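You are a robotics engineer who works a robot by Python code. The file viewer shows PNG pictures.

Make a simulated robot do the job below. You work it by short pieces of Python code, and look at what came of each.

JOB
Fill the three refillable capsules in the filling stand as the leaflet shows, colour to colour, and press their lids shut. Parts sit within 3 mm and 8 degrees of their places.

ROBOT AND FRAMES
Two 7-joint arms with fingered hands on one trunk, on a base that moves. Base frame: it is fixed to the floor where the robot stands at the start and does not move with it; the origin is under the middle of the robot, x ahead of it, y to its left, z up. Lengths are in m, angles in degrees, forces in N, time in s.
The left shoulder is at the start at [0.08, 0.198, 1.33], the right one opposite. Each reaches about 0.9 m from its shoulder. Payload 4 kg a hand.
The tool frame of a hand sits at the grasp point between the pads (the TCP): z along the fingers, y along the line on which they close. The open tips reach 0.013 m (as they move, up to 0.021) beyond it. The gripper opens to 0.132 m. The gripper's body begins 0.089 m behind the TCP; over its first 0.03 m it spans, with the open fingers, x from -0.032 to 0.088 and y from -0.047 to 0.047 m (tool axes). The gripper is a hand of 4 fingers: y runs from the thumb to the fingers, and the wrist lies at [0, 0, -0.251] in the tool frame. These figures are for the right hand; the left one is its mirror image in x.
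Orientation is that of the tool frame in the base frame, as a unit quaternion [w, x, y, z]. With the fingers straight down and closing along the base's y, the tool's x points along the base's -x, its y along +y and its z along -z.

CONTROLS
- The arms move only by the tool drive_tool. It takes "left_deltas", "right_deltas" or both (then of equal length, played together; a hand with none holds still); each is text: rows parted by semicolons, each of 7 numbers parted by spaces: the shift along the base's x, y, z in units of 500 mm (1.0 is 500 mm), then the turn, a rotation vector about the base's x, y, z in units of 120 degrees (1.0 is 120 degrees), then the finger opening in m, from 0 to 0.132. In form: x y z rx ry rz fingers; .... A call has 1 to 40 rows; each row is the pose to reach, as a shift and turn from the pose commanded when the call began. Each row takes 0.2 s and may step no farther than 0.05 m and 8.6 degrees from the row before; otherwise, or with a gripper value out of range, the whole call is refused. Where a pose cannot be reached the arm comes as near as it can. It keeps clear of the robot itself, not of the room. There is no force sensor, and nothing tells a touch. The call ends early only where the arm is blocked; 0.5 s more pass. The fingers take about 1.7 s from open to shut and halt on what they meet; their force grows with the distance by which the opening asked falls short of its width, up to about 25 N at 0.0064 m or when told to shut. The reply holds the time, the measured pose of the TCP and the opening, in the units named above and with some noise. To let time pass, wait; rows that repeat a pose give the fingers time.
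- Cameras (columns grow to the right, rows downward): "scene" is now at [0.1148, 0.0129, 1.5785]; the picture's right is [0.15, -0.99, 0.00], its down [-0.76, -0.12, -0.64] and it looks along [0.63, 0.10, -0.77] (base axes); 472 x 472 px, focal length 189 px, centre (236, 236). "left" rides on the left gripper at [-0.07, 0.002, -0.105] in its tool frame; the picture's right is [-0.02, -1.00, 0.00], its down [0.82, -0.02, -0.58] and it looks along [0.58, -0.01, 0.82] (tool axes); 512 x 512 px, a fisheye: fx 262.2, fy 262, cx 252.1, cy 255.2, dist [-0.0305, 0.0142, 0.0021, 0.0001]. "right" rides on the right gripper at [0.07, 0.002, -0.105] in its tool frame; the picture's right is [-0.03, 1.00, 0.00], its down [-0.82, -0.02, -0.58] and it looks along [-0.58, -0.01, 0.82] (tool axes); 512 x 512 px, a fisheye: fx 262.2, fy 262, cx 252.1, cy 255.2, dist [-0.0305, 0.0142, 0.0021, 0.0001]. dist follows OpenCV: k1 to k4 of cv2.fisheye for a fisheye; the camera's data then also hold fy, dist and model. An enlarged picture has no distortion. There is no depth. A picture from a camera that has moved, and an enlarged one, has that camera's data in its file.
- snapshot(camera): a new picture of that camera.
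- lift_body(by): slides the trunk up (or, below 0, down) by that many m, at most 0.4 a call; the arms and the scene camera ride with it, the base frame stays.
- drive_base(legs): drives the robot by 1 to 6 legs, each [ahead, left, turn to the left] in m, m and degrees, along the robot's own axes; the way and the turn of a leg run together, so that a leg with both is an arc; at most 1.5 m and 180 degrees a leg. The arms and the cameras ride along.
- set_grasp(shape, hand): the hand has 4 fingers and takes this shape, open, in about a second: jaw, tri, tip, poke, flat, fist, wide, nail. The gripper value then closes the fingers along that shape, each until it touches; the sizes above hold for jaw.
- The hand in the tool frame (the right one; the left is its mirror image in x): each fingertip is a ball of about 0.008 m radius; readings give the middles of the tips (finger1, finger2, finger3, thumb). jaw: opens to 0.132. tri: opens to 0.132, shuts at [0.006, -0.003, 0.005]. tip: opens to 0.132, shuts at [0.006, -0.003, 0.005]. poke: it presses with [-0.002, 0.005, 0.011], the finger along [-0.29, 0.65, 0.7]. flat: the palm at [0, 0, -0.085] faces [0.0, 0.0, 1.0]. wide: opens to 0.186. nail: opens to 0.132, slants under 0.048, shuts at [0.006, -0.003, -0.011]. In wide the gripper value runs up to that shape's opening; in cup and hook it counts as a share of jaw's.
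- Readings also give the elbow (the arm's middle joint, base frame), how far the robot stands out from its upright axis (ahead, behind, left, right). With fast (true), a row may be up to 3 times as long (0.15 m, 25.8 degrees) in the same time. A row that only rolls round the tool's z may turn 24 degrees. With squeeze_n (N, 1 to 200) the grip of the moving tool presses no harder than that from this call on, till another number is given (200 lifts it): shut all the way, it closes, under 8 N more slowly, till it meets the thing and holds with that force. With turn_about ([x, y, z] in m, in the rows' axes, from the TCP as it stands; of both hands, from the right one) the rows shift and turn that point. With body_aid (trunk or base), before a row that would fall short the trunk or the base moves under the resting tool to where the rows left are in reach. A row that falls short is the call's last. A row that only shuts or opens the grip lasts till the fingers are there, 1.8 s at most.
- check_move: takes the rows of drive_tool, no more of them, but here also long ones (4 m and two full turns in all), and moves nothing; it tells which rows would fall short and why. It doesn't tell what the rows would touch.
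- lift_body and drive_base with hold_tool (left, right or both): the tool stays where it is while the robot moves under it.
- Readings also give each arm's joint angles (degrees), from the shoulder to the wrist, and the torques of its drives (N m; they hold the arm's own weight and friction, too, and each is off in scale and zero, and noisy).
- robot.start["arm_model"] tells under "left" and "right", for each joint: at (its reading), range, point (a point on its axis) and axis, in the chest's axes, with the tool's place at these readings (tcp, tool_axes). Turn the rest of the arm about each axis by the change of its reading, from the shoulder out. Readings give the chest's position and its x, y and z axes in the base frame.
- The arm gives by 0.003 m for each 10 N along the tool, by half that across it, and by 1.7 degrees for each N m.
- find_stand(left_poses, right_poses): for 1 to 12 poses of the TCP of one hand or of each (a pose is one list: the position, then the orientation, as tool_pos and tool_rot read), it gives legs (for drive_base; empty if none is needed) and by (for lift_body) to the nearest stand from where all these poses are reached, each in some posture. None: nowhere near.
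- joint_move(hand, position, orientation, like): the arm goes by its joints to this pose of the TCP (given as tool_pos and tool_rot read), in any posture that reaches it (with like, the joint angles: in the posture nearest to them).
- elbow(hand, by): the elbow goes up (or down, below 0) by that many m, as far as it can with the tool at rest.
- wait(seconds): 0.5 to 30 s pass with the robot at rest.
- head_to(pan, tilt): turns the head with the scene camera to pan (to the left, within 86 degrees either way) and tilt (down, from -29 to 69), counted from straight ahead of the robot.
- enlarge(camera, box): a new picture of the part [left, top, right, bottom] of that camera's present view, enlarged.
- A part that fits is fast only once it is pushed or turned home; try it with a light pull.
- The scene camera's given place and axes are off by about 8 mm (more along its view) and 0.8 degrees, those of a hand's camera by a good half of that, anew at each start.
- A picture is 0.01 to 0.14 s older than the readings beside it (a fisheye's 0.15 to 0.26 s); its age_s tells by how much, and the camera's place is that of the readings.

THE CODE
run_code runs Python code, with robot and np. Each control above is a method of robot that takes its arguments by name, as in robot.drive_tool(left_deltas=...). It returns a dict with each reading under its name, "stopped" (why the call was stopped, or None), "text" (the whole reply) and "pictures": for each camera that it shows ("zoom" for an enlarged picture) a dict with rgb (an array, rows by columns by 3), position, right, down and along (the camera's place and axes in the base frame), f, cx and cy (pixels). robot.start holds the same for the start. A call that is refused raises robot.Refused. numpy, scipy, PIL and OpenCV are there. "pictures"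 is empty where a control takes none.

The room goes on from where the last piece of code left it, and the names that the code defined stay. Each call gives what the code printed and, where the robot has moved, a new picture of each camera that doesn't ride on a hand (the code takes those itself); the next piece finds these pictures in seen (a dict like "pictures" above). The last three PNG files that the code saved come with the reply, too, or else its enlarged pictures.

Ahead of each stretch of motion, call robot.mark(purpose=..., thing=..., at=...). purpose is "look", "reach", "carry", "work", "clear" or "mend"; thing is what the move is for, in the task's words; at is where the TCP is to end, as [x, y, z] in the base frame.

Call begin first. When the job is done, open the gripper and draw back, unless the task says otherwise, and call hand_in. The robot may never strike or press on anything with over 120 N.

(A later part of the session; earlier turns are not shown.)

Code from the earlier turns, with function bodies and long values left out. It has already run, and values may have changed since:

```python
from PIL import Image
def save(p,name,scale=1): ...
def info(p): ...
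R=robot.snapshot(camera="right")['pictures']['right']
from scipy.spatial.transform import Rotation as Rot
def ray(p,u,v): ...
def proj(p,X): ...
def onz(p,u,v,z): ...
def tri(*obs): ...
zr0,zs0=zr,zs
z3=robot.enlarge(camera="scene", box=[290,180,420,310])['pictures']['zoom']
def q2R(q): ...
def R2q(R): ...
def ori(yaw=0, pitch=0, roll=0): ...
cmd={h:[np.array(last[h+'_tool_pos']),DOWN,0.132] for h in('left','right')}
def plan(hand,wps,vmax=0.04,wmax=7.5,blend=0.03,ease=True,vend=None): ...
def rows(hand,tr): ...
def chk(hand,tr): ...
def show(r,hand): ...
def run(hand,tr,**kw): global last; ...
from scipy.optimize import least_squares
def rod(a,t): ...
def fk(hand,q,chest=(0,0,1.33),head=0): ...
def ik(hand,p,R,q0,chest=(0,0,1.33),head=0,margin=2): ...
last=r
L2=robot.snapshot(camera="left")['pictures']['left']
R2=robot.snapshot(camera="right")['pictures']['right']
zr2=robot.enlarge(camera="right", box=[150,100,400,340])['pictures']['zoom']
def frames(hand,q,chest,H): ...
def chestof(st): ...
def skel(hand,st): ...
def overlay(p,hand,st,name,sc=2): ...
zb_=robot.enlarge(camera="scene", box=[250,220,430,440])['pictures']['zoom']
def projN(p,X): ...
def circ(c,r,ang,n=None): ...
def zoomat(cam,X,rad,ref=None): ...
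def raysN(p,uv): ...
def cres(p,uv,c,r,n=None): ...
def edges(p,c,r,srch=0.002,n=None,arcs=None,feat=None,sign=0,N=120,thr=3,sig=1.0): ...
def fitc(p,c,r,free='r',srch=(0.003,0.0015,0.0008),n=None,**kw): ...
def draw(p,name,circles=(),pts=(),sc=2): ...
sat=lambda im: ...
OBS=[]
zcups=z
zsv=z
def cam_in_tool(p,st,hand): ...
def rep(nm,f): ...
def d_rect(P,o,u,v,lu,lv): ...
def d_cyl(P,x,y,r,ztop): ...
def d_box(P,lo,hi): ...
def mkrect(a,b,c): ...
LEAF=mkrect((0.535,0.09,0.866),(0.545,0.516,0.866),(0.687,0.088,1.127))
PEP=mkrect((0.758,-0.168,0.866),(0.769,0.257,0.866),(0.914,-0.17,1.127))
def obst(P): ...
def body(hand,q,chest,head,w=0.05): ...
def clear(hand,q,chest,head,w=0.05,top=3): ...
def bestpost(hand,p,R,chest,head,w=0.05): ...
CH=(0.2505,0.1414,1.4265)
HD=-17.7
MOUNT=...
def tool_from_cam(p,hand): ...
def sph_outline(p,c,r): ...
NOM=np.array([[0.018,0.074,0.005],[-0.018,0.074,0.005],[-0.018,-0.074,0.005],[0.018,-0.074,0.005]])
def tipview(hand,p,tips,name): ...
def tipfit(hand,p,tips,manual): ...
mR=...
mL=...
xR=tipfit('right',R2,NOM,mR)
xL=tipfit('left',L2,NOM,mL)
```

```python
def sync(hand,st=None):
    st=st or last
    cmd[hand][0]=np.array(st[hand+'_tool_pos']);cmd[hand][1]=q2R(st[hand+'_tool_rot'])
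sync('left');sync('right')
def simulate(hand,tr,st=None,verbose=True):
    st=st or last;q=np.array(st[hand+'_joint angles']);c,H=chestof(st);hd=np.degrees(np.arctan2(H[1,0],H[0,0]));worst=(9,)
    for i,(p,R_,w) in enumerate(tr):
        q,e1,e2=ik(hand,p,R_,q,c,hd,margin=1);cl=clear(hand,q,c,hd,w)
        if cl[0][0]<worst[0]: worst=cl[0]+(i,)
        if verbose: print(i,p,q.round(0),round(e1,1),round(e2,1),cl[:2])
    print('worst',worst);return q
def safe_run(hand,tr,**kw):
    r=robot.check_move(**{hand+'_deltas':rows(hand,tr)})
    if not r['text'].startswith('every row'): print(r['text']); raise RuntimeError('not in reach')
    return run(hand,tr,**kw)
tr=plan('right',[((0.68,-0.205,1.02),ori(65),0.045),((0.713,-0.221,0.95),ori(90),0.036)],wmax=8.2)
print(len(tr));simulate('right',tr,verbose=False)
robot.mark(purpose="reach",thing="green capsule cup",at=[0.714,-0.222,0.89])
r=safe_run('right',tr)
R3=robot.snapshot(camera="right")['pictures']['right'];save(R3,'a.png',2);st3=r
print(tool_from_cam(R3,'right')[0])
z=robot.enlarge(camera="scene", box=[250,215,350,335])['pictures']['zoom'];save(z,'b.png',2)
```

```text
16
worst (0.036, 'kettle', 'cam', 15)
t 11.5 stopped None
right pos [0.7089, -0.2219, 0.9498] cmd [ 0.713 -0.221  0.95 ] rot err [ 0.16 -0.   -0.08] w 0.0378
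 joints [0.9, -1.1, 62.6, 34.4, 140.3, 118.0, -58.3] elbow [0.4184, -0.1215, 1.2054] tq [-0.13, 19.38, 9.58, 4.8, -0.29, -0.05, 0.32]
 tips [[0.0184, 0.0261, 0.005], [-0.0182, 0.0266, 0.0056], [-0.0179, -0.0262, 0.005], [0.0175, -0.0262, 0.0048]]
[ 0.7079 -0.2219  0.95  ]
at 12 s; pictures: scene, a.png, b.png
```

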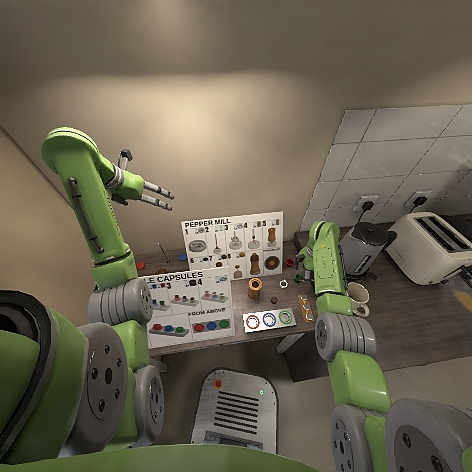

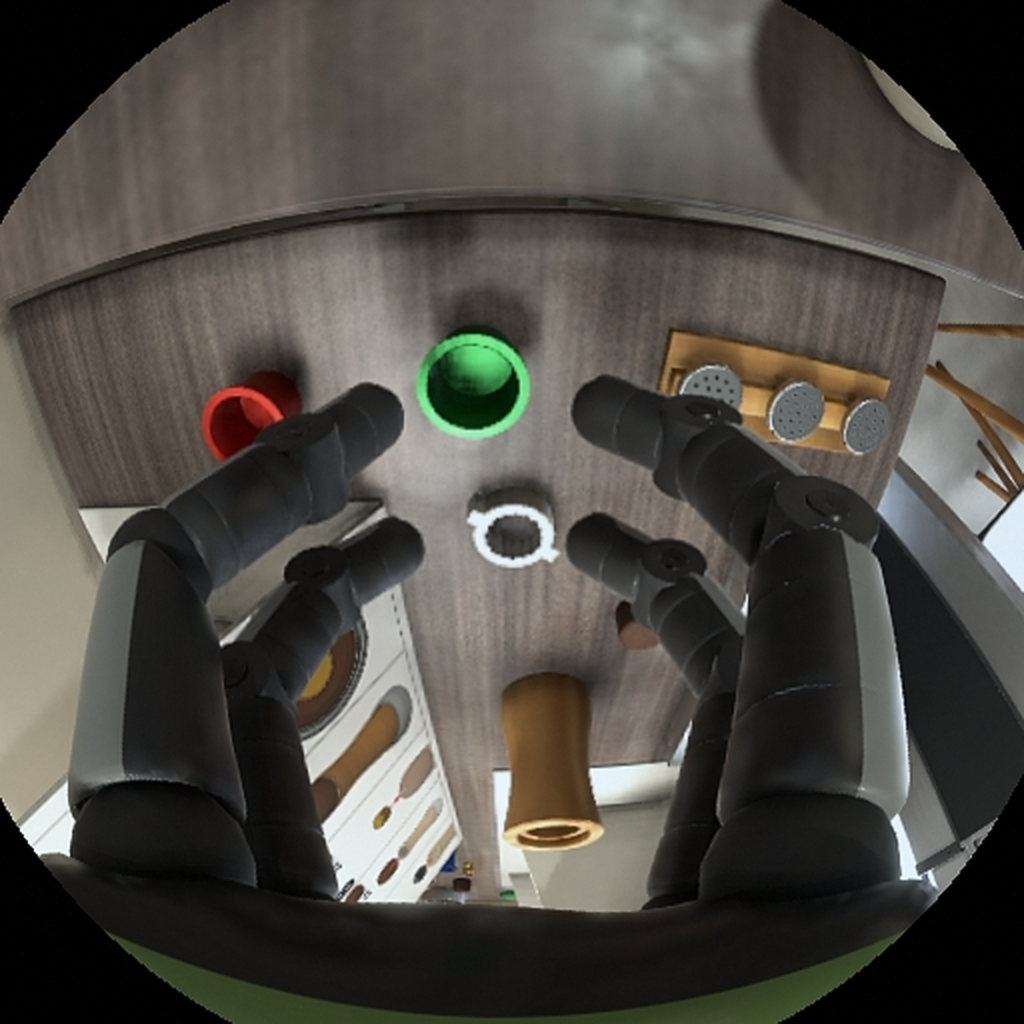

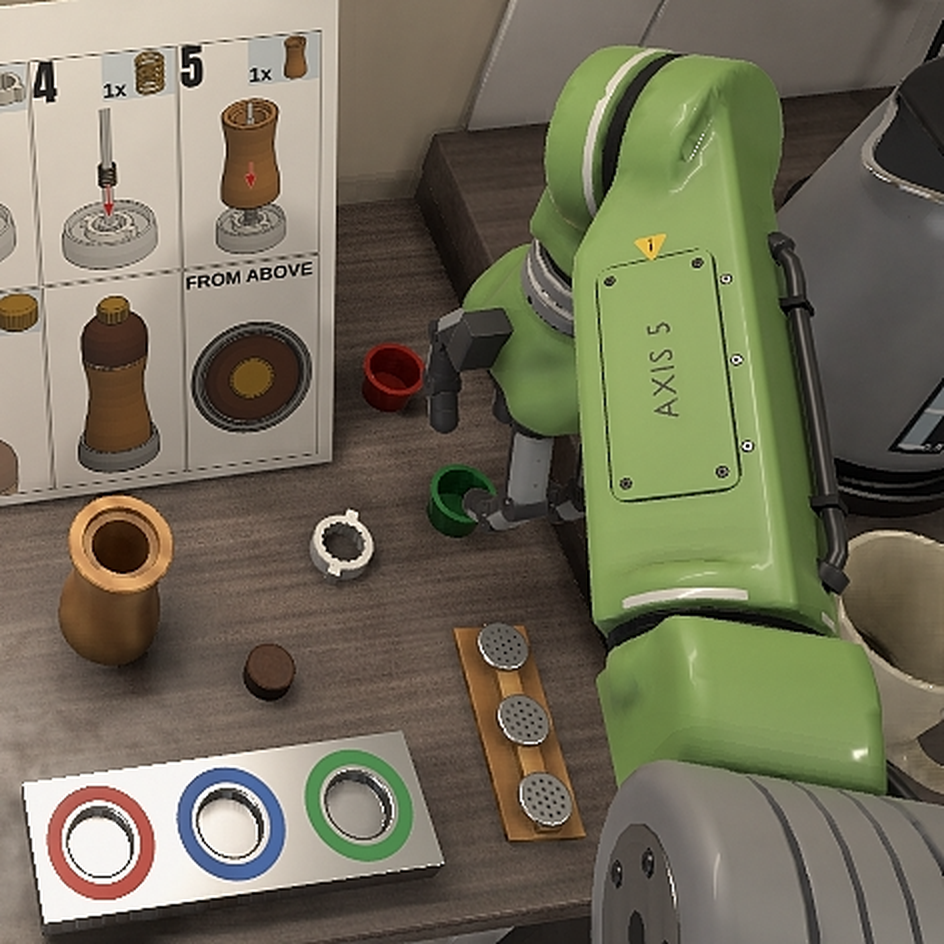

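```python
zs3=z
zg3=zoomat('right',[0.7135,-0.2215,0.892],0.026,R3)
c=onz(R3,473/2,386/2,0.892)
f=rep('g out',fitc(zg3,c,0.0186,feat=sat,sign=-1,arcs=[(-10,190)]));f2=rep('g in',fitc(zg3,f[0],0.0153,srch=(0.001,0.0006)))
draw(zg3,'a.png',[f[:2],f2[:2]])
zv3=zoomat('right',[[0.548,-0.2086,0.883],[0.628,-0.2174,0.883]],0.022,R3);save(zv3,'b.png',2)
zr3=zoomat('right',[0.80,-0.21,0.892],0.028,R3)
c=onz(R3,241/2,425/2,0.892)
f3=rep('r out',fitc(zr3,c,0.0186,feat=sat,sign=-1,arcs=[(-70,60)]));f4=rep('r in',fitc(zr3,f3[0],0.0153,srch=(0.001,0.0006),arcs=[(-170,60)]))
draw(zr3,'c.png',[f3[:2],f4[:2]])
t,Rt=tool_from_cam(R3,'right')
for nm,uv,x in [('dist',(705,412),0.027),('mid',(822,505),0.028),('dist2',(672,556),-0.009),('distT',(298,432),0.027),('mid outer',(880,520),0.02),('prox outer',(908,770),0.02),('T mid outer',(107,560),0.02)]:
    o,d=ray(R3,uv[0]/2,uv[1]/2);o=Rt.inv().apply(o-t)+xR[:3]/1000*0.7;d=Rt.inv().apply(d);print(nm,o+d*(x-o[0])/d[0])
```

```text
g out [ 0.7193 -0.2273  0.892 ] r 0.01862 67 sd 0.018
g in [ 0.7193 -0.2272  0.892 ] r 0.01540 119 sd 0.039
r out [ 0.8068 -0.2158  0.892 ] r 0.01866 37 sd 0.014
r in [ 0.8068 -0.2158  0.892 ] r 0.01543 71 sd 0.030
dist [ 0.027   0.0407 -0.0118]
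mid [ 0.028   0.0486 -0.0447]
dist2 [-0.009   0.0397 -0.0115]
distT [ 0.027  -0.0358 -0.0166]
mid outer [ 0.02    0.069  -0.0384]
prox outer [ 0.02    0.0459 -0.0834]
T mid outer [ 0.02   -0.0669 -0.0456]
at 12 s; pictures: a.png, b.png, c.png
```

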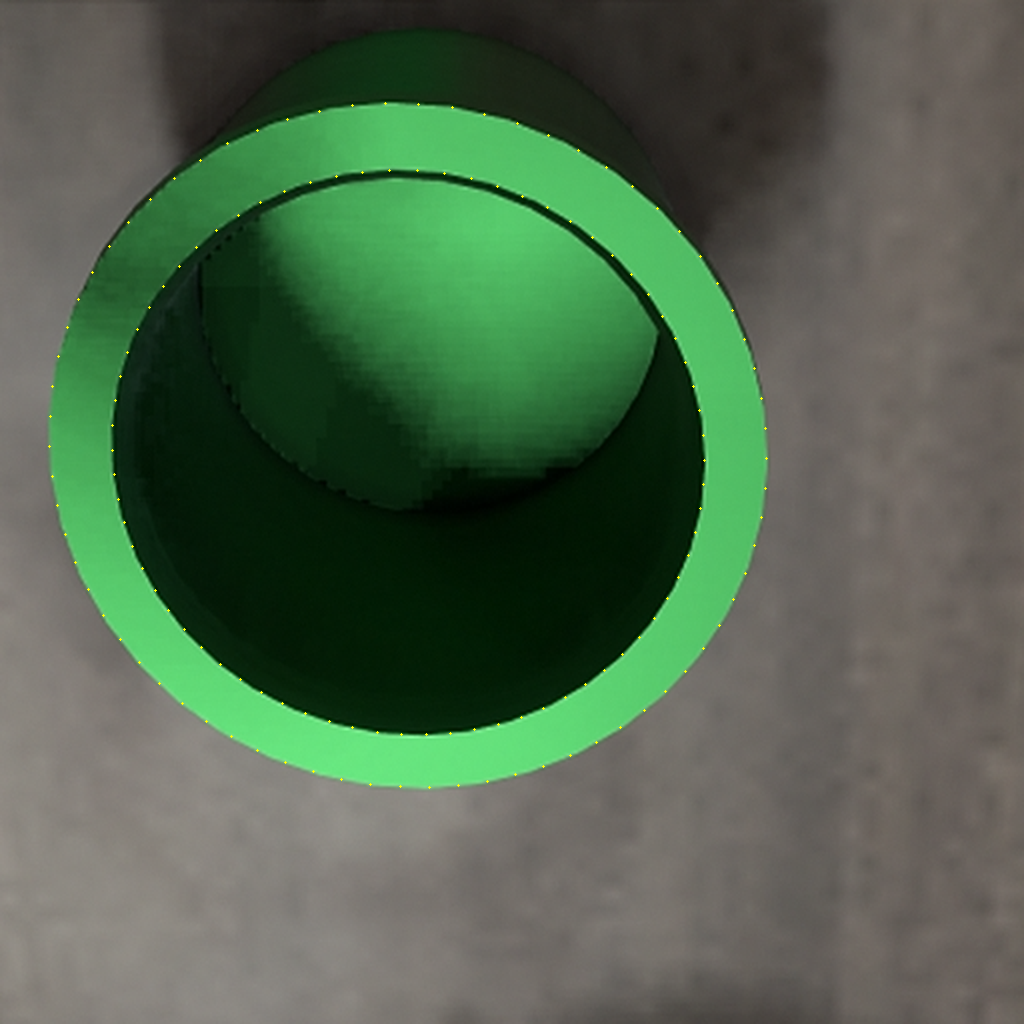

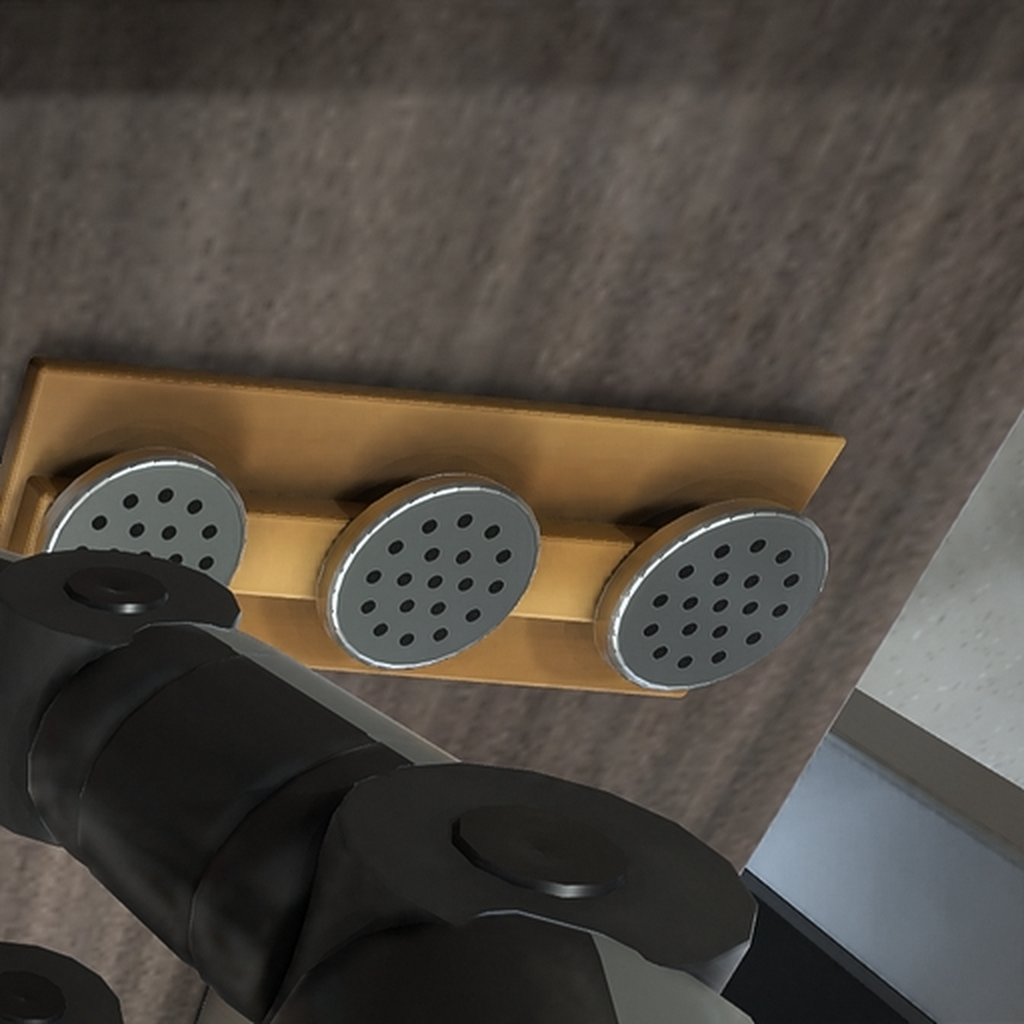

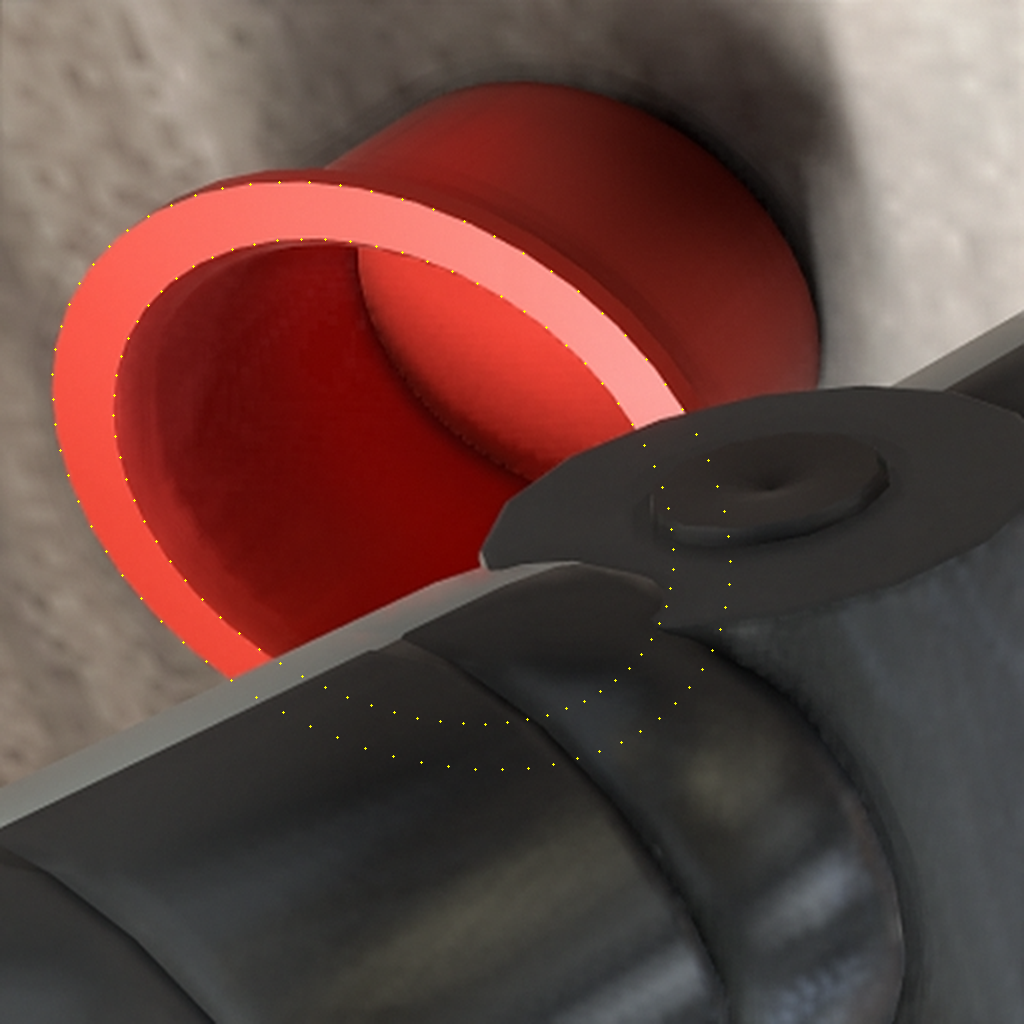

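```python
CAL={'right':np.zeros(6),'left':np.zeros(6)}
def corr(p,hand,x=None,dv=None):
    x=CAL[hand] if x is None else x
    t,Rt=tool_from_cam(p,hand);q=dict(p)
    pos=np.array(p['position'])+Rt.apply(x[:3]/1000);dR=Rot.from_rotvec(Rt.apply(np.radians(x[3:6])))
    if dv is not None: pos=pos+dv[:3]/1000;dR=Rot.from_rotvec(np.radians(dv[3:6]))*dR
    q['position']=pos
    for k in('right','down','along'): q[k]=dR.apply(p[k])
    return q
CO=[];PO=[]   # (hand,view,feature,radius name,pic,uv) ; (hand,view,feature,pic,uv)
for v,k,io,z_,uv in OBS: CO.append(('right',v,'ring '+k,'ring '+io,z_,uv))
for k,c in [('green',(0.7147,-0.2253,0.892)),('red',(0.8014,-0.2139,0.892))]:
    CO.append(('right','R2','cup '+k,'cup out',zcups,fitc(zcups,c,0.0186,arcs=[(-100,80)])[2]))
    CO.append(('right','R2','cup '+k,'cup in',zcups,fitc(zcups,c,0.0153,srch=(0.0008,0.0006))[2]))
CO+=[('right','R3','cup green','cup out',zg3,f[2]),('right','R3','cup green','cup in',zg3,f2[2]),('right','R3','cup red','cup out',zr3,f3[2]),('right','R3','cup red','cup in',zr3,f4[2])]
for k,a,b,c in [('sieve0',(432,259),(720,605),(224,252)),('sieve1',(566,589),(435,582),(226,329)),('sieve2',(683,877),(136,530),(228,397))]:
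    PO.append(('right','R2',k,zsv,np.array(a)/2))
    if k!='sieve2': PO.append(('right','R3',k,zv3,np.array(b)/2))
    PO.append(('right','R0',k,zr0,np.array(c)/2))
FE={'ring green':[0.558,-0.1106,0.891],'ring blue':[0.5592,-0.0443,0.891],'ring red':[0.5603,0.022,0.891],'cup green':[0.715,-0.225,0.892],'cup red':[0.8014,-0.2139,0.892],
    'sieve0':[0.548,-0.209,0.883],'sieve1':[0.588,-0.213,0.883],'sieve2':[0.628,-0.2175,0.883]}
RA={'ring out':0.027,'ring in':0.0193,'cup out':0.0186,'cup in':0.0153}
TIPPRI={'right':(xR[:3].copy(),np.array([2.0,0.7,2.0])),'left':(xL[:3].copy(),np.array([2.0,0.7,2.0]))}
EXTRA=[]
def BA(verbose=True,sv=(0.5,0.08)):
    views=sorted({(o[0],o[1]) for o in CO+PO});fk_=list(FE);rk=list(RA)
    x0=np.r_[CAL['right'],CAL['left'],np.zeros(6*len(views)),np.ravel([FE[k] for k in fk_])*1000,[RA[k]*1000 for k in rk]]
    def un(x):
        cal={'right':x[:6],'left':x[6:12]};i=12;dv={v:x[i+6*j:i+6*j+6] for j,v in enumerate(views)};i+=6*len(views)
        fe={k:x[i+3*j:i+3*j+3]/1000 for j,k in enumerate(fk_)};i+=3*len(fk_);return cal,dv,fe,{k:x[i+j]/1000 for j,k in enumerate(rk)}
    def f(x):
        cal,dv,fe,ra=un(x);out=[]
        for h,v,k,rn,p,uv in CO:
            uv=uv[::max(len(uv)//16,1)];out.append(cres(corr(p,h,cal[h],dv[(h,v)]),uv,fe[k],ra[rn])*1000/(0.3 if v=='R0' else 0.12))
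        for h,v,k,p,uv in PO:
            q=corr(p,h,cal[h],dv[(h,v)]);d=raysN(q,uv[None])[0];out.append(np.cross(d,fe[k]-q['position'])*1000/(0.5 if v=='R0' else 0.15))
        for v in views: out.append(dv[v]/np.array([sv[0]]*3+[sv[1]]*3))
        for h in cal: out.append((cal[h][:3]-TIPPRI[h][0])/TIPPRI[h][1]);out.append(cal[h][3:]/0.4);out.append(cal[h][:3]/4)
        for e in EXTRA: out.append(np.atleast_1d(e(cal,fe,ra)))
        return np.concatenate(out)
    s=least_squares(f,x0,max_nfev=15);cal,dv,fe,ra=un(s.x)
    cov=np.linalg.pinv(s.jac.T@s.jac);sd=np.sqrt(np.diag(cov))
    CAL.update(cal);FE.update(fe);RA.update(ra)
    if verbose:
        print('rms',np.std(s.fun));print('cal',cal,'sd',sd[:12]);[print(k,v) for k,v in dv.items()];[print(k,v) for k,v in fe.items()];print({k:round(v,5) for k,v in ra.items()})
    return dv
dv=BA()
tips3=np.array([[0.018,0.026,0.005],[-0.018,0.026,0.005],[-0.018,-0.026,0.005],[0.018,-0.026,0.005]])
def tipsview(hand,p,tips,name,rad=0.045):
    t,Rt=tool_from_cam(p,hand);z=zoomat(hand,t,rad,p);q=corr(z,hand)
    draw(z,name,[sph_outline(q,w,0.008) for w in t+Rt.apply(tips)] if False else [],[projN(q,circ(*sph_outline(q,w,0.008)[:2],np.linspace(0,6.28,100),sph_outline(q,w,0.008)[2])) for w in t+Rt.apply(tips)]);return z
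z=tipsview('right',R3,tips3,'a.png')
```

```text
rms 0.3678099315425966
cal {'right': array([-3.3228,  2.9768,  4.6046, -0.144 , -0.2008,  0.3999]), 'left': array([ 2.5677, -2.7239,  3.9895,  0.    , -0.    ,  0.    ])} sd [0.9441 0.5707 1.7888 0.0759 0.0835 0.1552 1.7889 0.6895 1.7889 0.4
 0.4    0.4   ]
('right', 'R0') [-0.0265  0.3277  0.3128  0.0516 -0.0799  0.0082]
('right', 'R2') [-0.3168 -0.4628 -0.3934  0.0008  0.068  -0.0043]
('right', 'R3') [ 0.3433  0.1351  0.0806 -0.007  -0.0257 -0.02  ]
ring green [ 0.5616 -0.1092  0.8894]
ring blue [ 0.5632 -0.0436  0.8895]
ring red [0.565  0.0222 0.8891]
cup green [ 0.7166 -0.2242  0.8898]
cup red [ 0.803  -0.2135  0.8898]
sieve0 [ 0.5515 -0.2065  0.8805]
sieve1 [ 0.5912 -0.2112  0.8805]
sieve2 [ 0.6305 -0.2156  0.8811]
{'ring out': np.float64(0.02684), 'ring in': np.float64(0.01919), 'cup out': np.float64(0.01841), 'cup in': np.float64(0.0152)}
at 12 s; pictures: a.png
```

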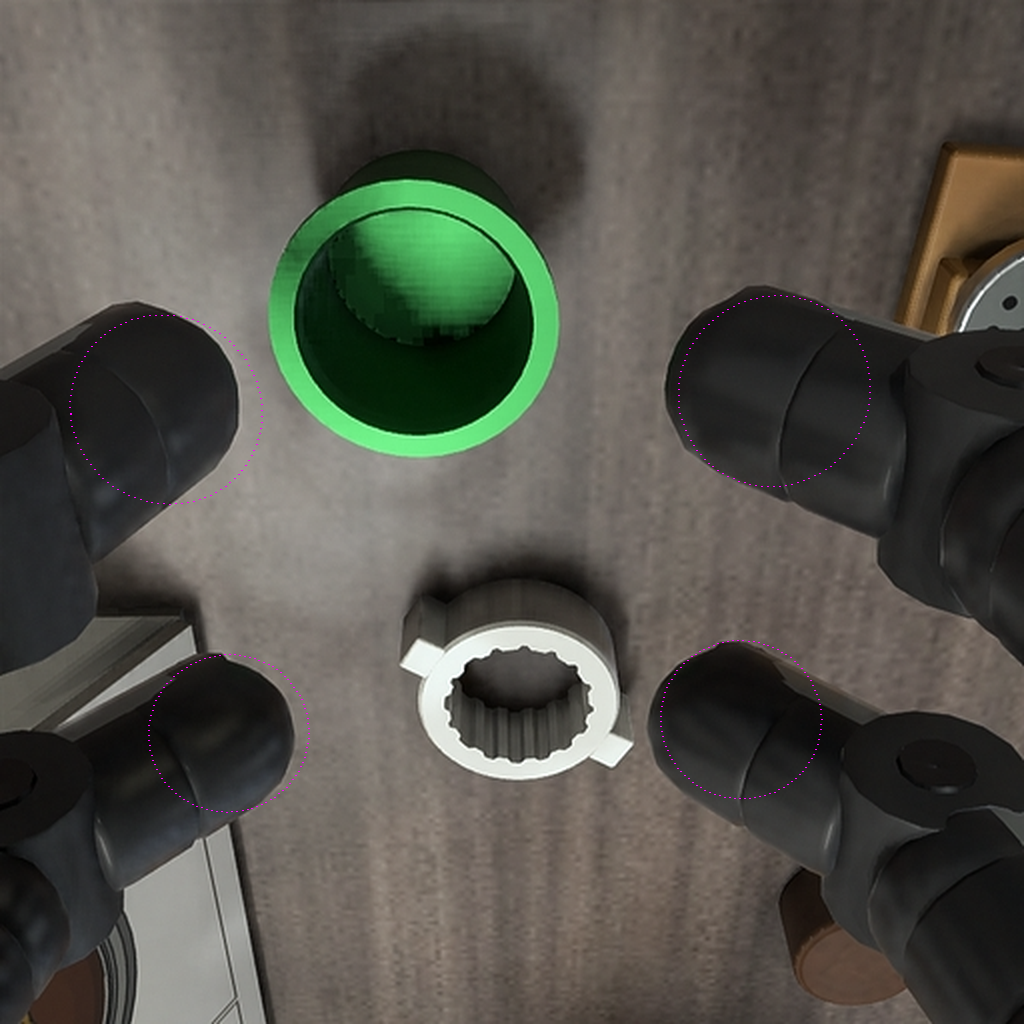

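```python
def tipobs(hand,p,z,tips,manual,w=0.7):
    t,Rt=tool_from_cam(p,hand)
    data=[Rt.inv().apply(raysN(z,np.array(uv,float)/2)) for uv in manual]
    def e(cal,fe,ra):
        x=cal[hand];out=[]
        for tp,d in zip(tips,data):
            d=Rot.from_rotvec(np.radians(x[3:6])).apply(d);v=tp-(MOUNT[hand][0]+x[:3]/1000)
            out+=list((np.linalg.norm(np.cross(d,v),axis=1)*1000-8.3)/w)
        return np.array(out)
    return e
m3=[[(760,286),(725,295),(690,325),(669,365),(665,390),(675,428),(700,463)],[(738,641),(705,650),(668,675),(649,712),(653,745),(680,785)],
    [(222,653),(255,663),(280,688),(294,725),(288,760),(265,788)],[(135,302),(170,310),(205,332),(230,368),(239,405),(235,435),(215,468)]]
EXTRA.append(tipobs('right',R3,z,tips3,m3))
TIPPRI['right']=(xR[:3].copy(),np.array([3.0,1.5,3.0]))
dv=BA()
q=corr(zg3,'right');g=fitc(q,FE['cup green'],RA['cup in'],free='z',srch=(0.001,0.0006));rep('cup now',g)
print(tool_from_cam(R3,'right'),tool_from_cam(R3,'right')[1].as_matrix())
```

```text
rms 0.4089885464136773
cal {'right': array([-4.9968,  4.1146,  7.0212, -0.1712, -0.178 ,  0.4619]), 'left': array([ 2.5677, -2.7239,  3.9895, -0.    ,  0.    , -0.    ])} sd [0.4896 0.2951 0.7521 0.076  0.0829 0.1309 1.7889 0.6895 1.7889 0.4
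 0.4    0.4   ]
('right', 'R0') [ 0.1738  0.2903  0.4104  0.043  -0.106   0.0023]
('right', 'R2') [-0.887  -0.4971 -0.6403  0.      0.1247 -0.0454]
('right', 'R3') [ 0.7132  0.2067  0.23    0.0055 -0.0479 -0.0215]
ring green [ 0.5621 -0.1085  0.8881]
ring blue [ 0.5639 -0.0432  0.8881]
ring red [0.5658 0.0222 0.8878]
cup green [ 0.7159 -0.223   0.8887]
cup red [ 0.8015 -0.2125  0.8887]
sieve0 [ 0.5519 -0.2052  0.8794]
sieve1 [ 0.5913 -0.2099  0.8794]
sieve2 [ 0.6304 -0.2144  0.8799]
{'ring out': np.float64(0.0267), 'ring in': np.float64(0.01909), 'cup out': np.float64(0.01827), 'cup in': np.float64(0.01508)}
cup now [ 0.715  -0.2232  0.8885] r 0.01508 119 sd 0.062
(array([ 0.7079, -0.2219,  0.95  ]), Rotation.from_matrix(array([[-0.0015, -1.    ,  0.0005],
                            [-1.    ,  0.0015,  0.0022],
                            [-0.0022, -0.0005, -1.    ]]))) [[-0.0015 -1.      0.0005]
 [-1.      0.0015  0.0022]
 [-0.0022 -0.0005 -1.    ]]
at 12 s; pictures: none, as the robot has not moved
```

```python
PIC={}
def look(hand):
    p=robot.snapshot(camera=hand)['pictures'][hand];PIC[hand]=p
    t,Rt=tool_from_cam(p,hand);cmd[hand][0]=t;cmd[hand][1]=Rt
    return p
def hold(hand,w,n=1): return [(cmd[hand][0].copy(),cmd[hand][1],w)]*n
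look('right')
tr=plan('right',[((0.7145,-0.223,0.925),ori(90)),((0.715,-0.2232,0.8895),ori(90))],vmax=0.018,blend=0.015)
r=safe_run('right',tr)
p=look('right');print('cam tcp',cmd['right'][0])
zz=zoomat('right',cmd['right'][0],0.04,p);q=corr(zz,'right');g=rep('cup',fitc(q,[0.715,-0.2232,0.8887],RA['cup in'],free='z',srch=(0.002,0.001,0.0006)))
draw(q,'a.png',[g[:2]])
```

```text
t 13.2 stopped None
right pos [0.7161, -0.2241, 0.8891] cmd [ 0.715  -0.2232  0.8895] rot err [-0.08  0.24 -0.08] w 0.038
 joints [0.9, 4.9, 50.3, 32.8, 146.1, 106.7, -52.4] elbow [0.4269, -0.1283, 1.1903] tq [-0.3, 18.51, 9.17, 4.86, -0.1, -0.08, 0.31]
 tips [[0.0184, 0.029, 0.0059], [-0.0182, 0.0266, 0.0056], [-0.0179, -0.0262, 0.005], [0.0175, -0.0262, 0.0048]]
cam tcp [ 0.7149 -0.2245  0.8893]
cup [ 0.7139 -0.227   0.8929] r 0.01508 20 sd 0.182
at 13 s; pictures: scene, a.png
```

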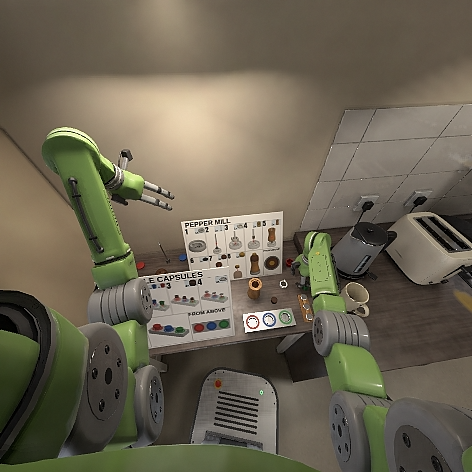

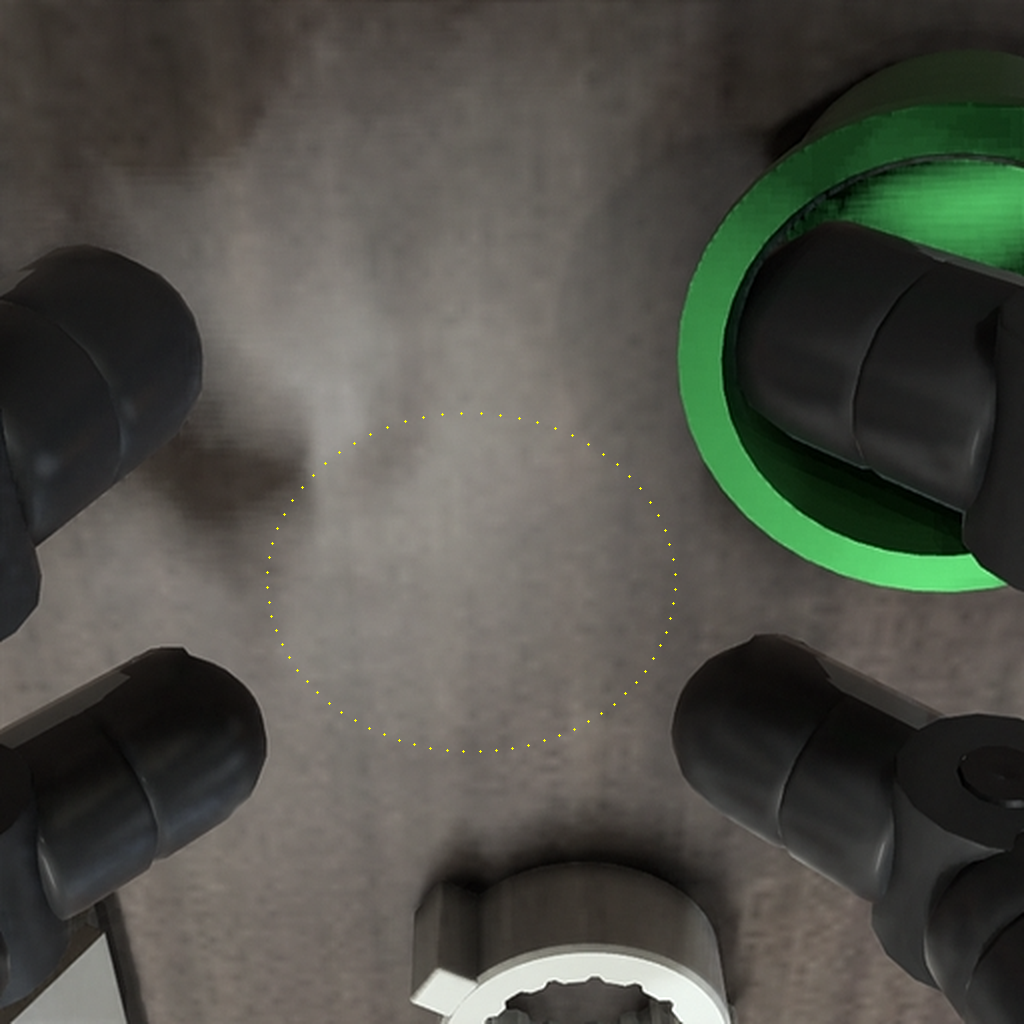

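```python
print(r['text'])
save(p,'a.png',2)
zz=zoomat('right',[0.685,-0.24,0.885],0.04,p);q=corr(zz,'right')
c0=onz(corr(p,'right'),*[v for v in projN(p,onz(robot.enlarge(camera='right',box=[256,150,356,250])['pictures']['zoom'],256,256,0.8887))[0]],0.8887)
save(zz,'b.png',2)
z=robot.enlarge(camera="scene", box=[270,245,330,315])['pictures']['zoom'];save(z,'c.png',2)
```

```text
time: 13.2
left_tool_pos: [0.8718, 0.3258, 1.2801]
left_tool_rot: [0.272, 0.148, 0.95, -0.041]
left_width: 0.1317
left_shape: jaw
left_fingertips: [[-0.0182, 0.0734, 0.0055], [0.0181, 0.0744, 0.0051], [0.0173, -0.0741, 0.005], [-0.0185, -0.0736, 0.0047]]
left_joint angles: [27.7, -6.4, 89.4, 60.1, 76.5, -149.2, 133.4]
left_joint torques: [-0.29, 9.89, 10.59, 5.02, 0.07, 0.46, -0.14]
left_elbow: [0.5329, 0.3298, 1.273]
right_tool_pos: [0.7161, -0.2241, 0.8891]
right_tool_rot: [-0.002, -0.707, 0.708, 0.001]
right_width: 0.038
right_shape: jaw
right_fingertips: [[0.0184, 0.029, 0.0059], [-0.0182, 0.0266, 0.0056], [-0.0179, -0.0262, 0.005], [0.0175, -0.0262, 0.0048]]
right_joint angles: [0.9, 4.9, 50.3, 32.8, 146.1, 106.7, -52.4]
right_joint torques: [-0.3, 18.51, 9.17, 4.86, -0.1, -0.08, 0.31]
right_elbow: [0.4269, -0.1283, 1.1903]
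right joints allow a turn about the tool's z of: [230.0, -120.0]
trunk travel left (down, up): [-0.833, 0.007]
robot x, y, heading: [0.2447, 0.1408, -17.5]
stands out: [0.629, 0.275, 0.451, 0.298]
chest position: [0.2496, 0.1394, 1.424]
chest axes: [[0.9527, -0.304, -0.0022], [0.304, 0.9527, -0.0002], [0.0022, -0.0005, 1.0]]
head pan, tilt: [8.7, 50.2]
at 13 s; pictures: a.png, b.png, c.png
```

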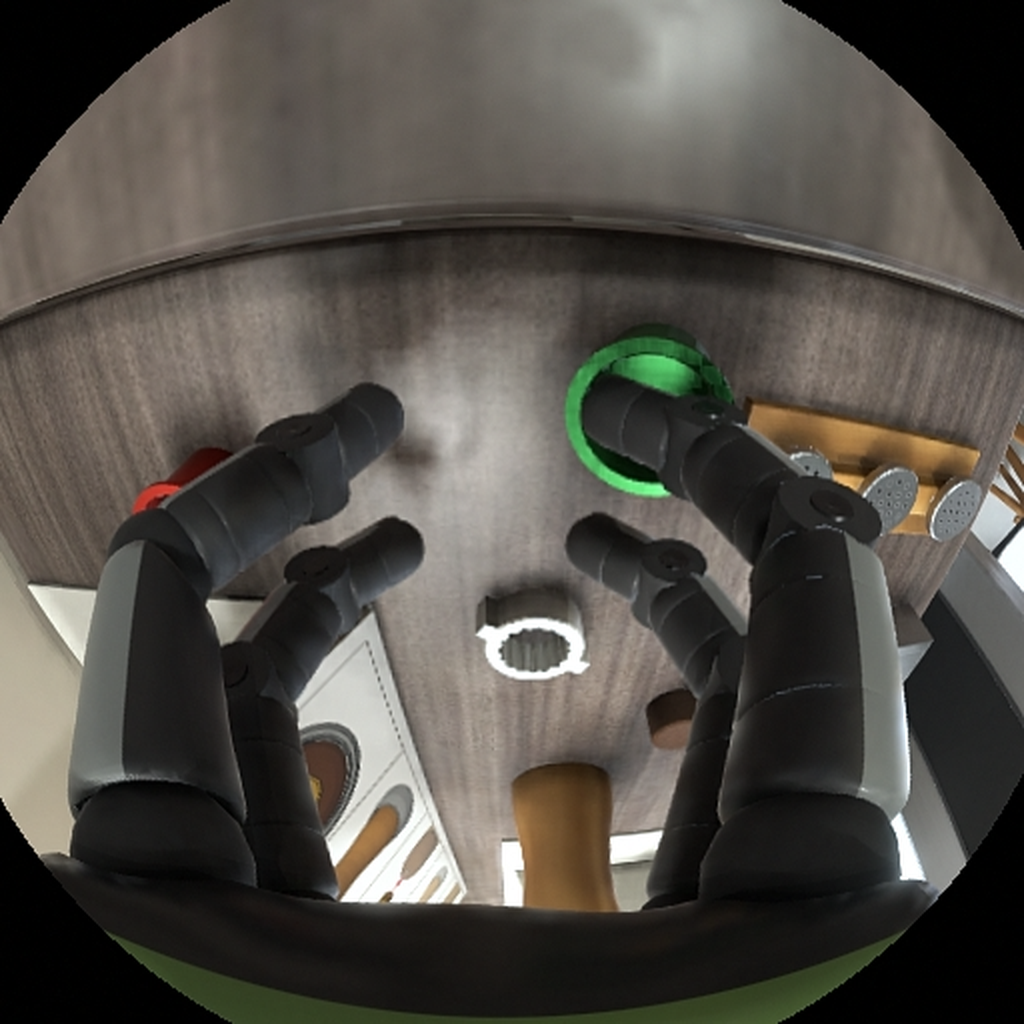

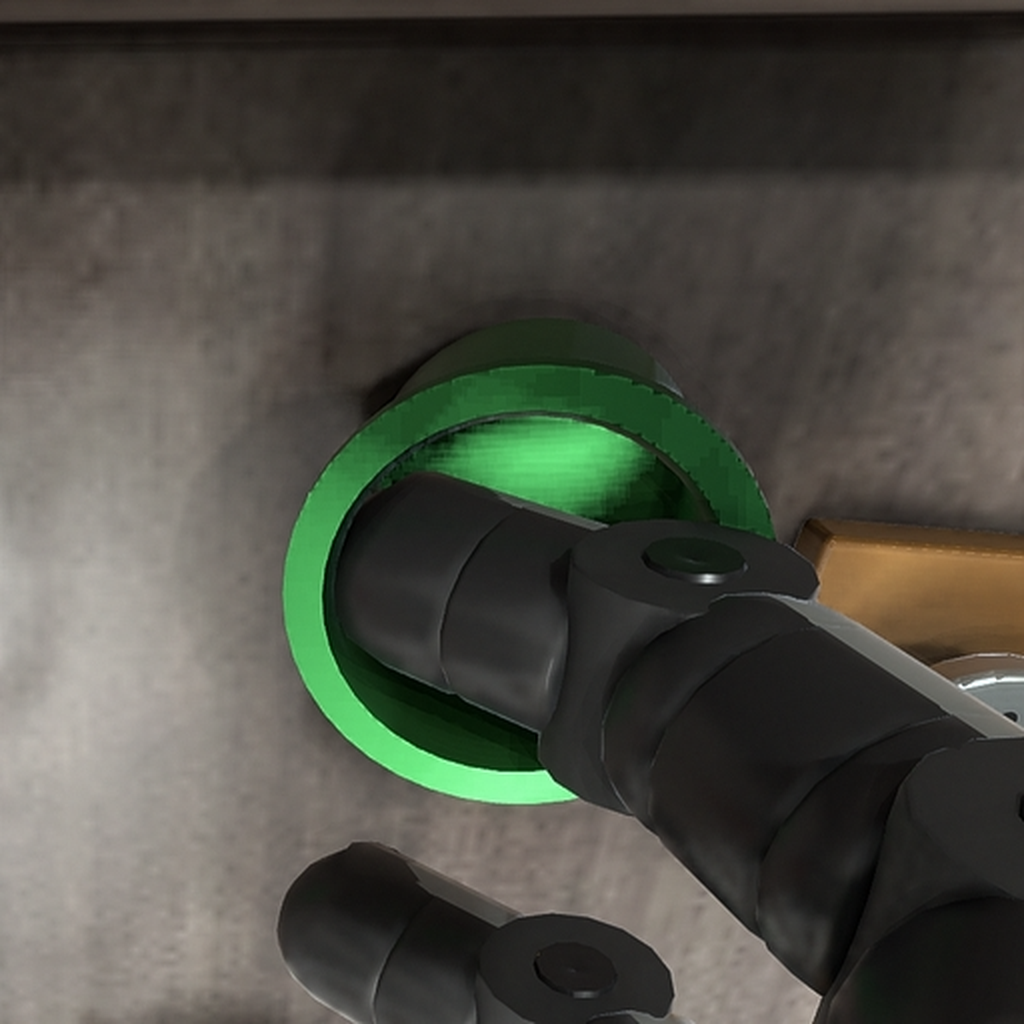

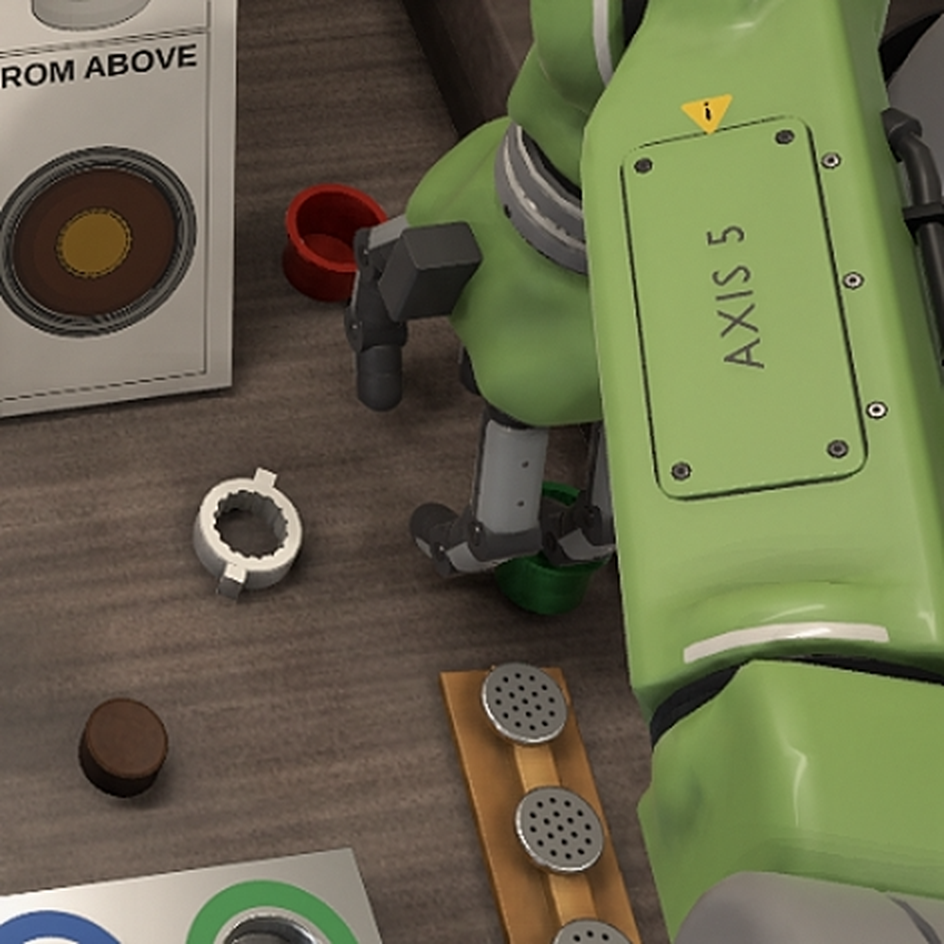

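```python
c0=onz(q,530/2,588/2,0.8887);print(c0)
g=rep('cup',fitc(q,c0,RA['cup out'],free='z',srch=(0.002,0.001,0.0006),feat=sat,sign=-1,arcs=[(-90,100)]))
robot.mark(purpose="mend",thing="green capsule cup",at=[0.715,-0.2245,0.92])
p0=cmd['right'][0].copy()
tr=plan('right',[(p0+[0,0,0.03],ori(90))],vmax=0.009)
r=safe_run('right',tr)
p=look('right');print('cam tcp',cmd['right'][0])
zz=zoomat('right',c0,0.04,p);q=corr(zz,'right');g=rep('cup',fitc(q,g[0],RA['cup out'],free='z',srch=(0.002,0.001,0.0006),feat=sat,sign=-1))
draw(q,'a.png',[g[:2]])
```

```text
[ 0.6796 -0.2434  0.8887]
cup [ 0.6793 -0.2391  0.8783] r 0.01827 44 sd 0.108
t 15.1 stopped None
right pos [0.7161, -0.2245, 0.919] cmd [ 0.7149 -0.2245  0.9193] rot err [0.08 0.08 0.32] w 0.038
 joints [0.9, 2.6, 55.6, 33.9, 143.4, 112.3, -55.5] elbow [0.421, -0.1246, 1.1961] tq [0.27, 19.26, 9.3, 4.32, -0.18, -0.07, 0.22]
 tips [[0.0176, 0.0256, 0.0058], [-0.0182, 0.0266, 0.0056], [-0.0179, -0.0262, 0.005], [0.0175, -0.0262, 0.0048]]
cam tcp [ 0.715  -0.2242  0.9215]
cup [ 0.6819 -0.2432  0.8901] r 0.01827 87 sd 0.021
at 15 s; pictures: scene, a.png
```

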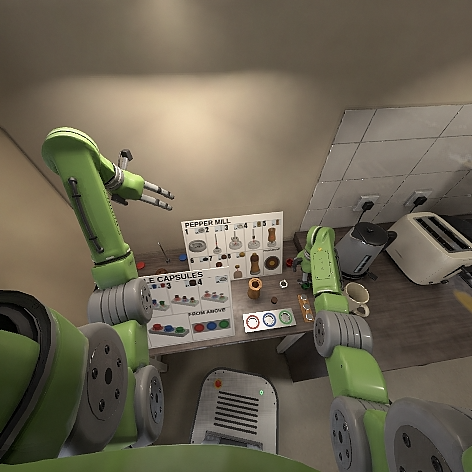

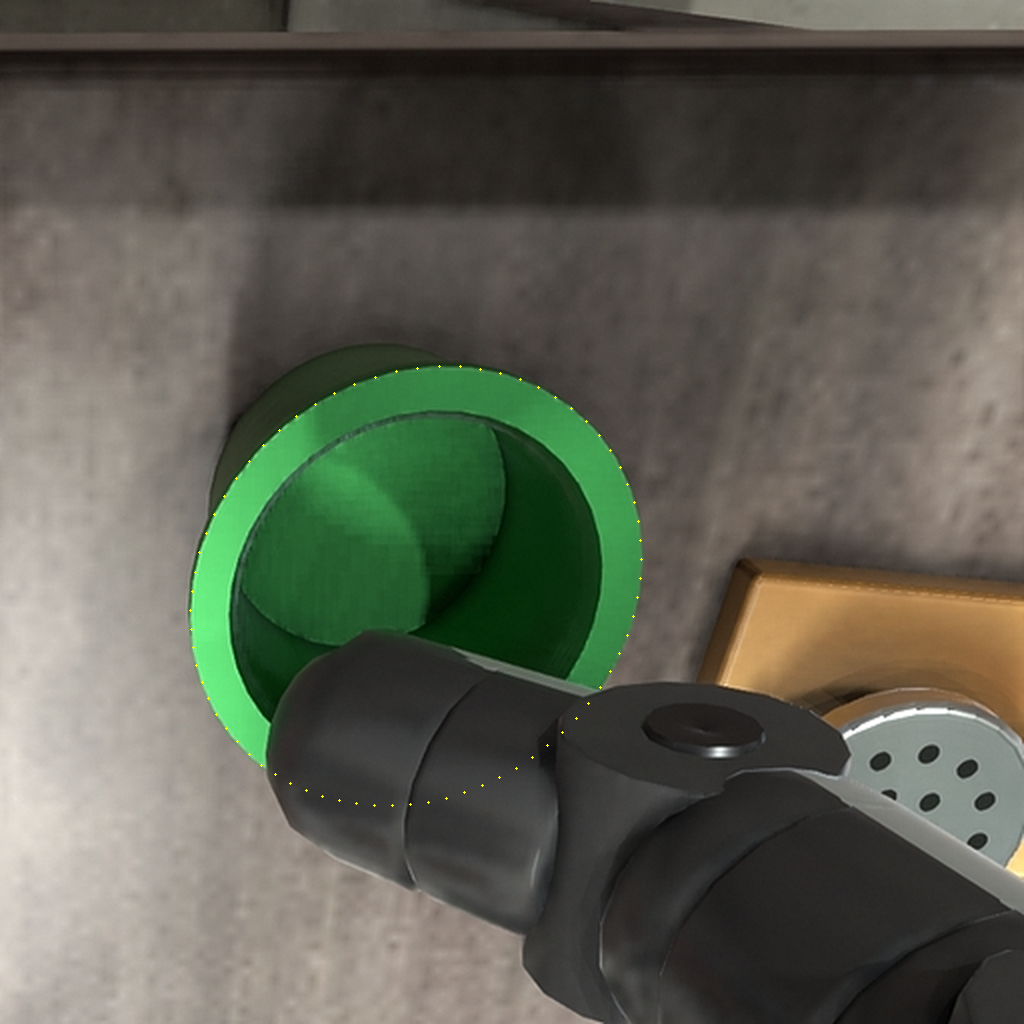

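```python
q3=corr(zg3,'right')
ze=robot.enlarge(camera='right',box=[180,70,340,190])['pictures']['zoom'];save(ze,'a.png',2);qe=corr(ze,'right')
print('cam',qe['position'])
for v in [20,33,50]:
    print(v,onz(q,256,v/2,0.914),onz(q,256,v/2,0.885))
print('table/counter junction',onz(q,256,75/2,0.862))
print(tri((corr(R2,'right'),112/2,150/2),(corr(R,'right'),170/2,374/2)))
for uv in [(0,468),(150,700),(330,1020)]: print(onz(corr(zr2,'right'),uv[0]/2,uv[1]/2,0.862))
for uv in [(0,625),(120,830),(235,1020)]: print(onz(corr(zr2,'right'),uv[0]/2,uv[1]/2,0.913))
```

```text
cam [ 0.7106 -0.2892  1.0174]
20 [ 0.6853 -0.2844  0.914 ] [ 0.6782 -0.283   0.885 ]
33 [ 0.6852 -0.2838  0.914 ] [ 0.6781 -0.2822  0.885 ]
50 [ 0.6851 -0.283   0.914 ] [ 0.6779 -0.2812  0.885 ]
table/counter junction [ 0.672  -0.2781  0.862 ]
(array([ 0.3489, -0.2787,  0.9066]), [0.0001486406247125057, 0.0001486406247124738])
[ 0.5492 -0.2744  0.862 ]
[ 0.6716 -0.2754  0.862 ]
[ 0.9459 -0.2947  0.862 ]
[ 0.5918 -0.2809  0.913 ]
[ 0.7028 -0.2945  0.913 ]
[ 0.8551 -0.3112  0.913 ]
at 15 s; pictures: a.png
```

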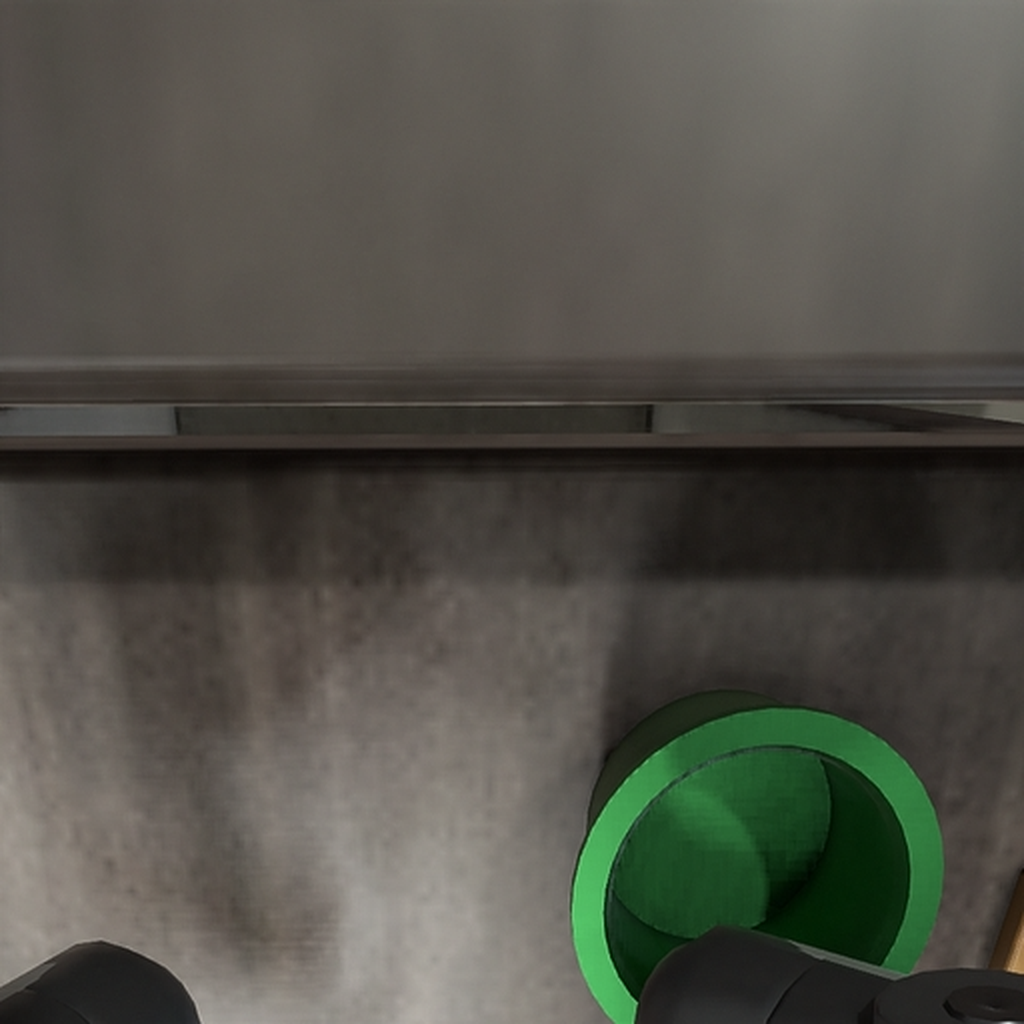

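```python
robot.mark(purpose="reach",thing="green capsule cup",at=[0.682,-0.243,0.89])
tr=plan('right',[((0.6819,-0.2432,0.915),ori(90)),((0.6819,-0.2432,0.8908),ori(90))],vmax=0.014,blend=0.008)
r=safe_run('right',tr)
p=look('right');print('cam tcp',cmd['right'][0])
zz=zoomat('right',cmd['right'][0],0.04,p);q=corr(zz,'right');g=rep('cup',fitc(q,[0.682,-0.2432,0.889],RA['cup in'],free='z',srch=(0.002,0.001,0.0006)))
draw(q,'a.png',[g[:2]]);print(g[0]-cmd['right'][0])
```

```text
t 16.7 stopped None
right pos [0.6835, -0.2432, 0.8901] cmd [ 0.6819 -0.2432  0.8908] rot err [0.16 0.16 0.32] w 0.038
 joints [4.5, -2.7, 55.1, 37.0, 145.2, 108.6, -57.2] elbow [0.4019, -0.1263, 1.1824] tq [-0.25, 16.86, 9.89, 4.89, -0.19, -0.07, 0.32]
 tips [[0.0176, 0.0256, 0.0058], [-0.0182, 0.0266, 0.0056], [-0.0179, -0.0262, 0.005], [0.0175, -0.0262, 0.0048]]
cam tcp [ 0.6815 -0.2433  0.8899]
cup [ 0.6806 -0.2431  0.8871] r 0.01508 120 sd 0.032
[-0.0009  0.0002 -0.0029]
at 17 s; pictures: scene, a.png
```

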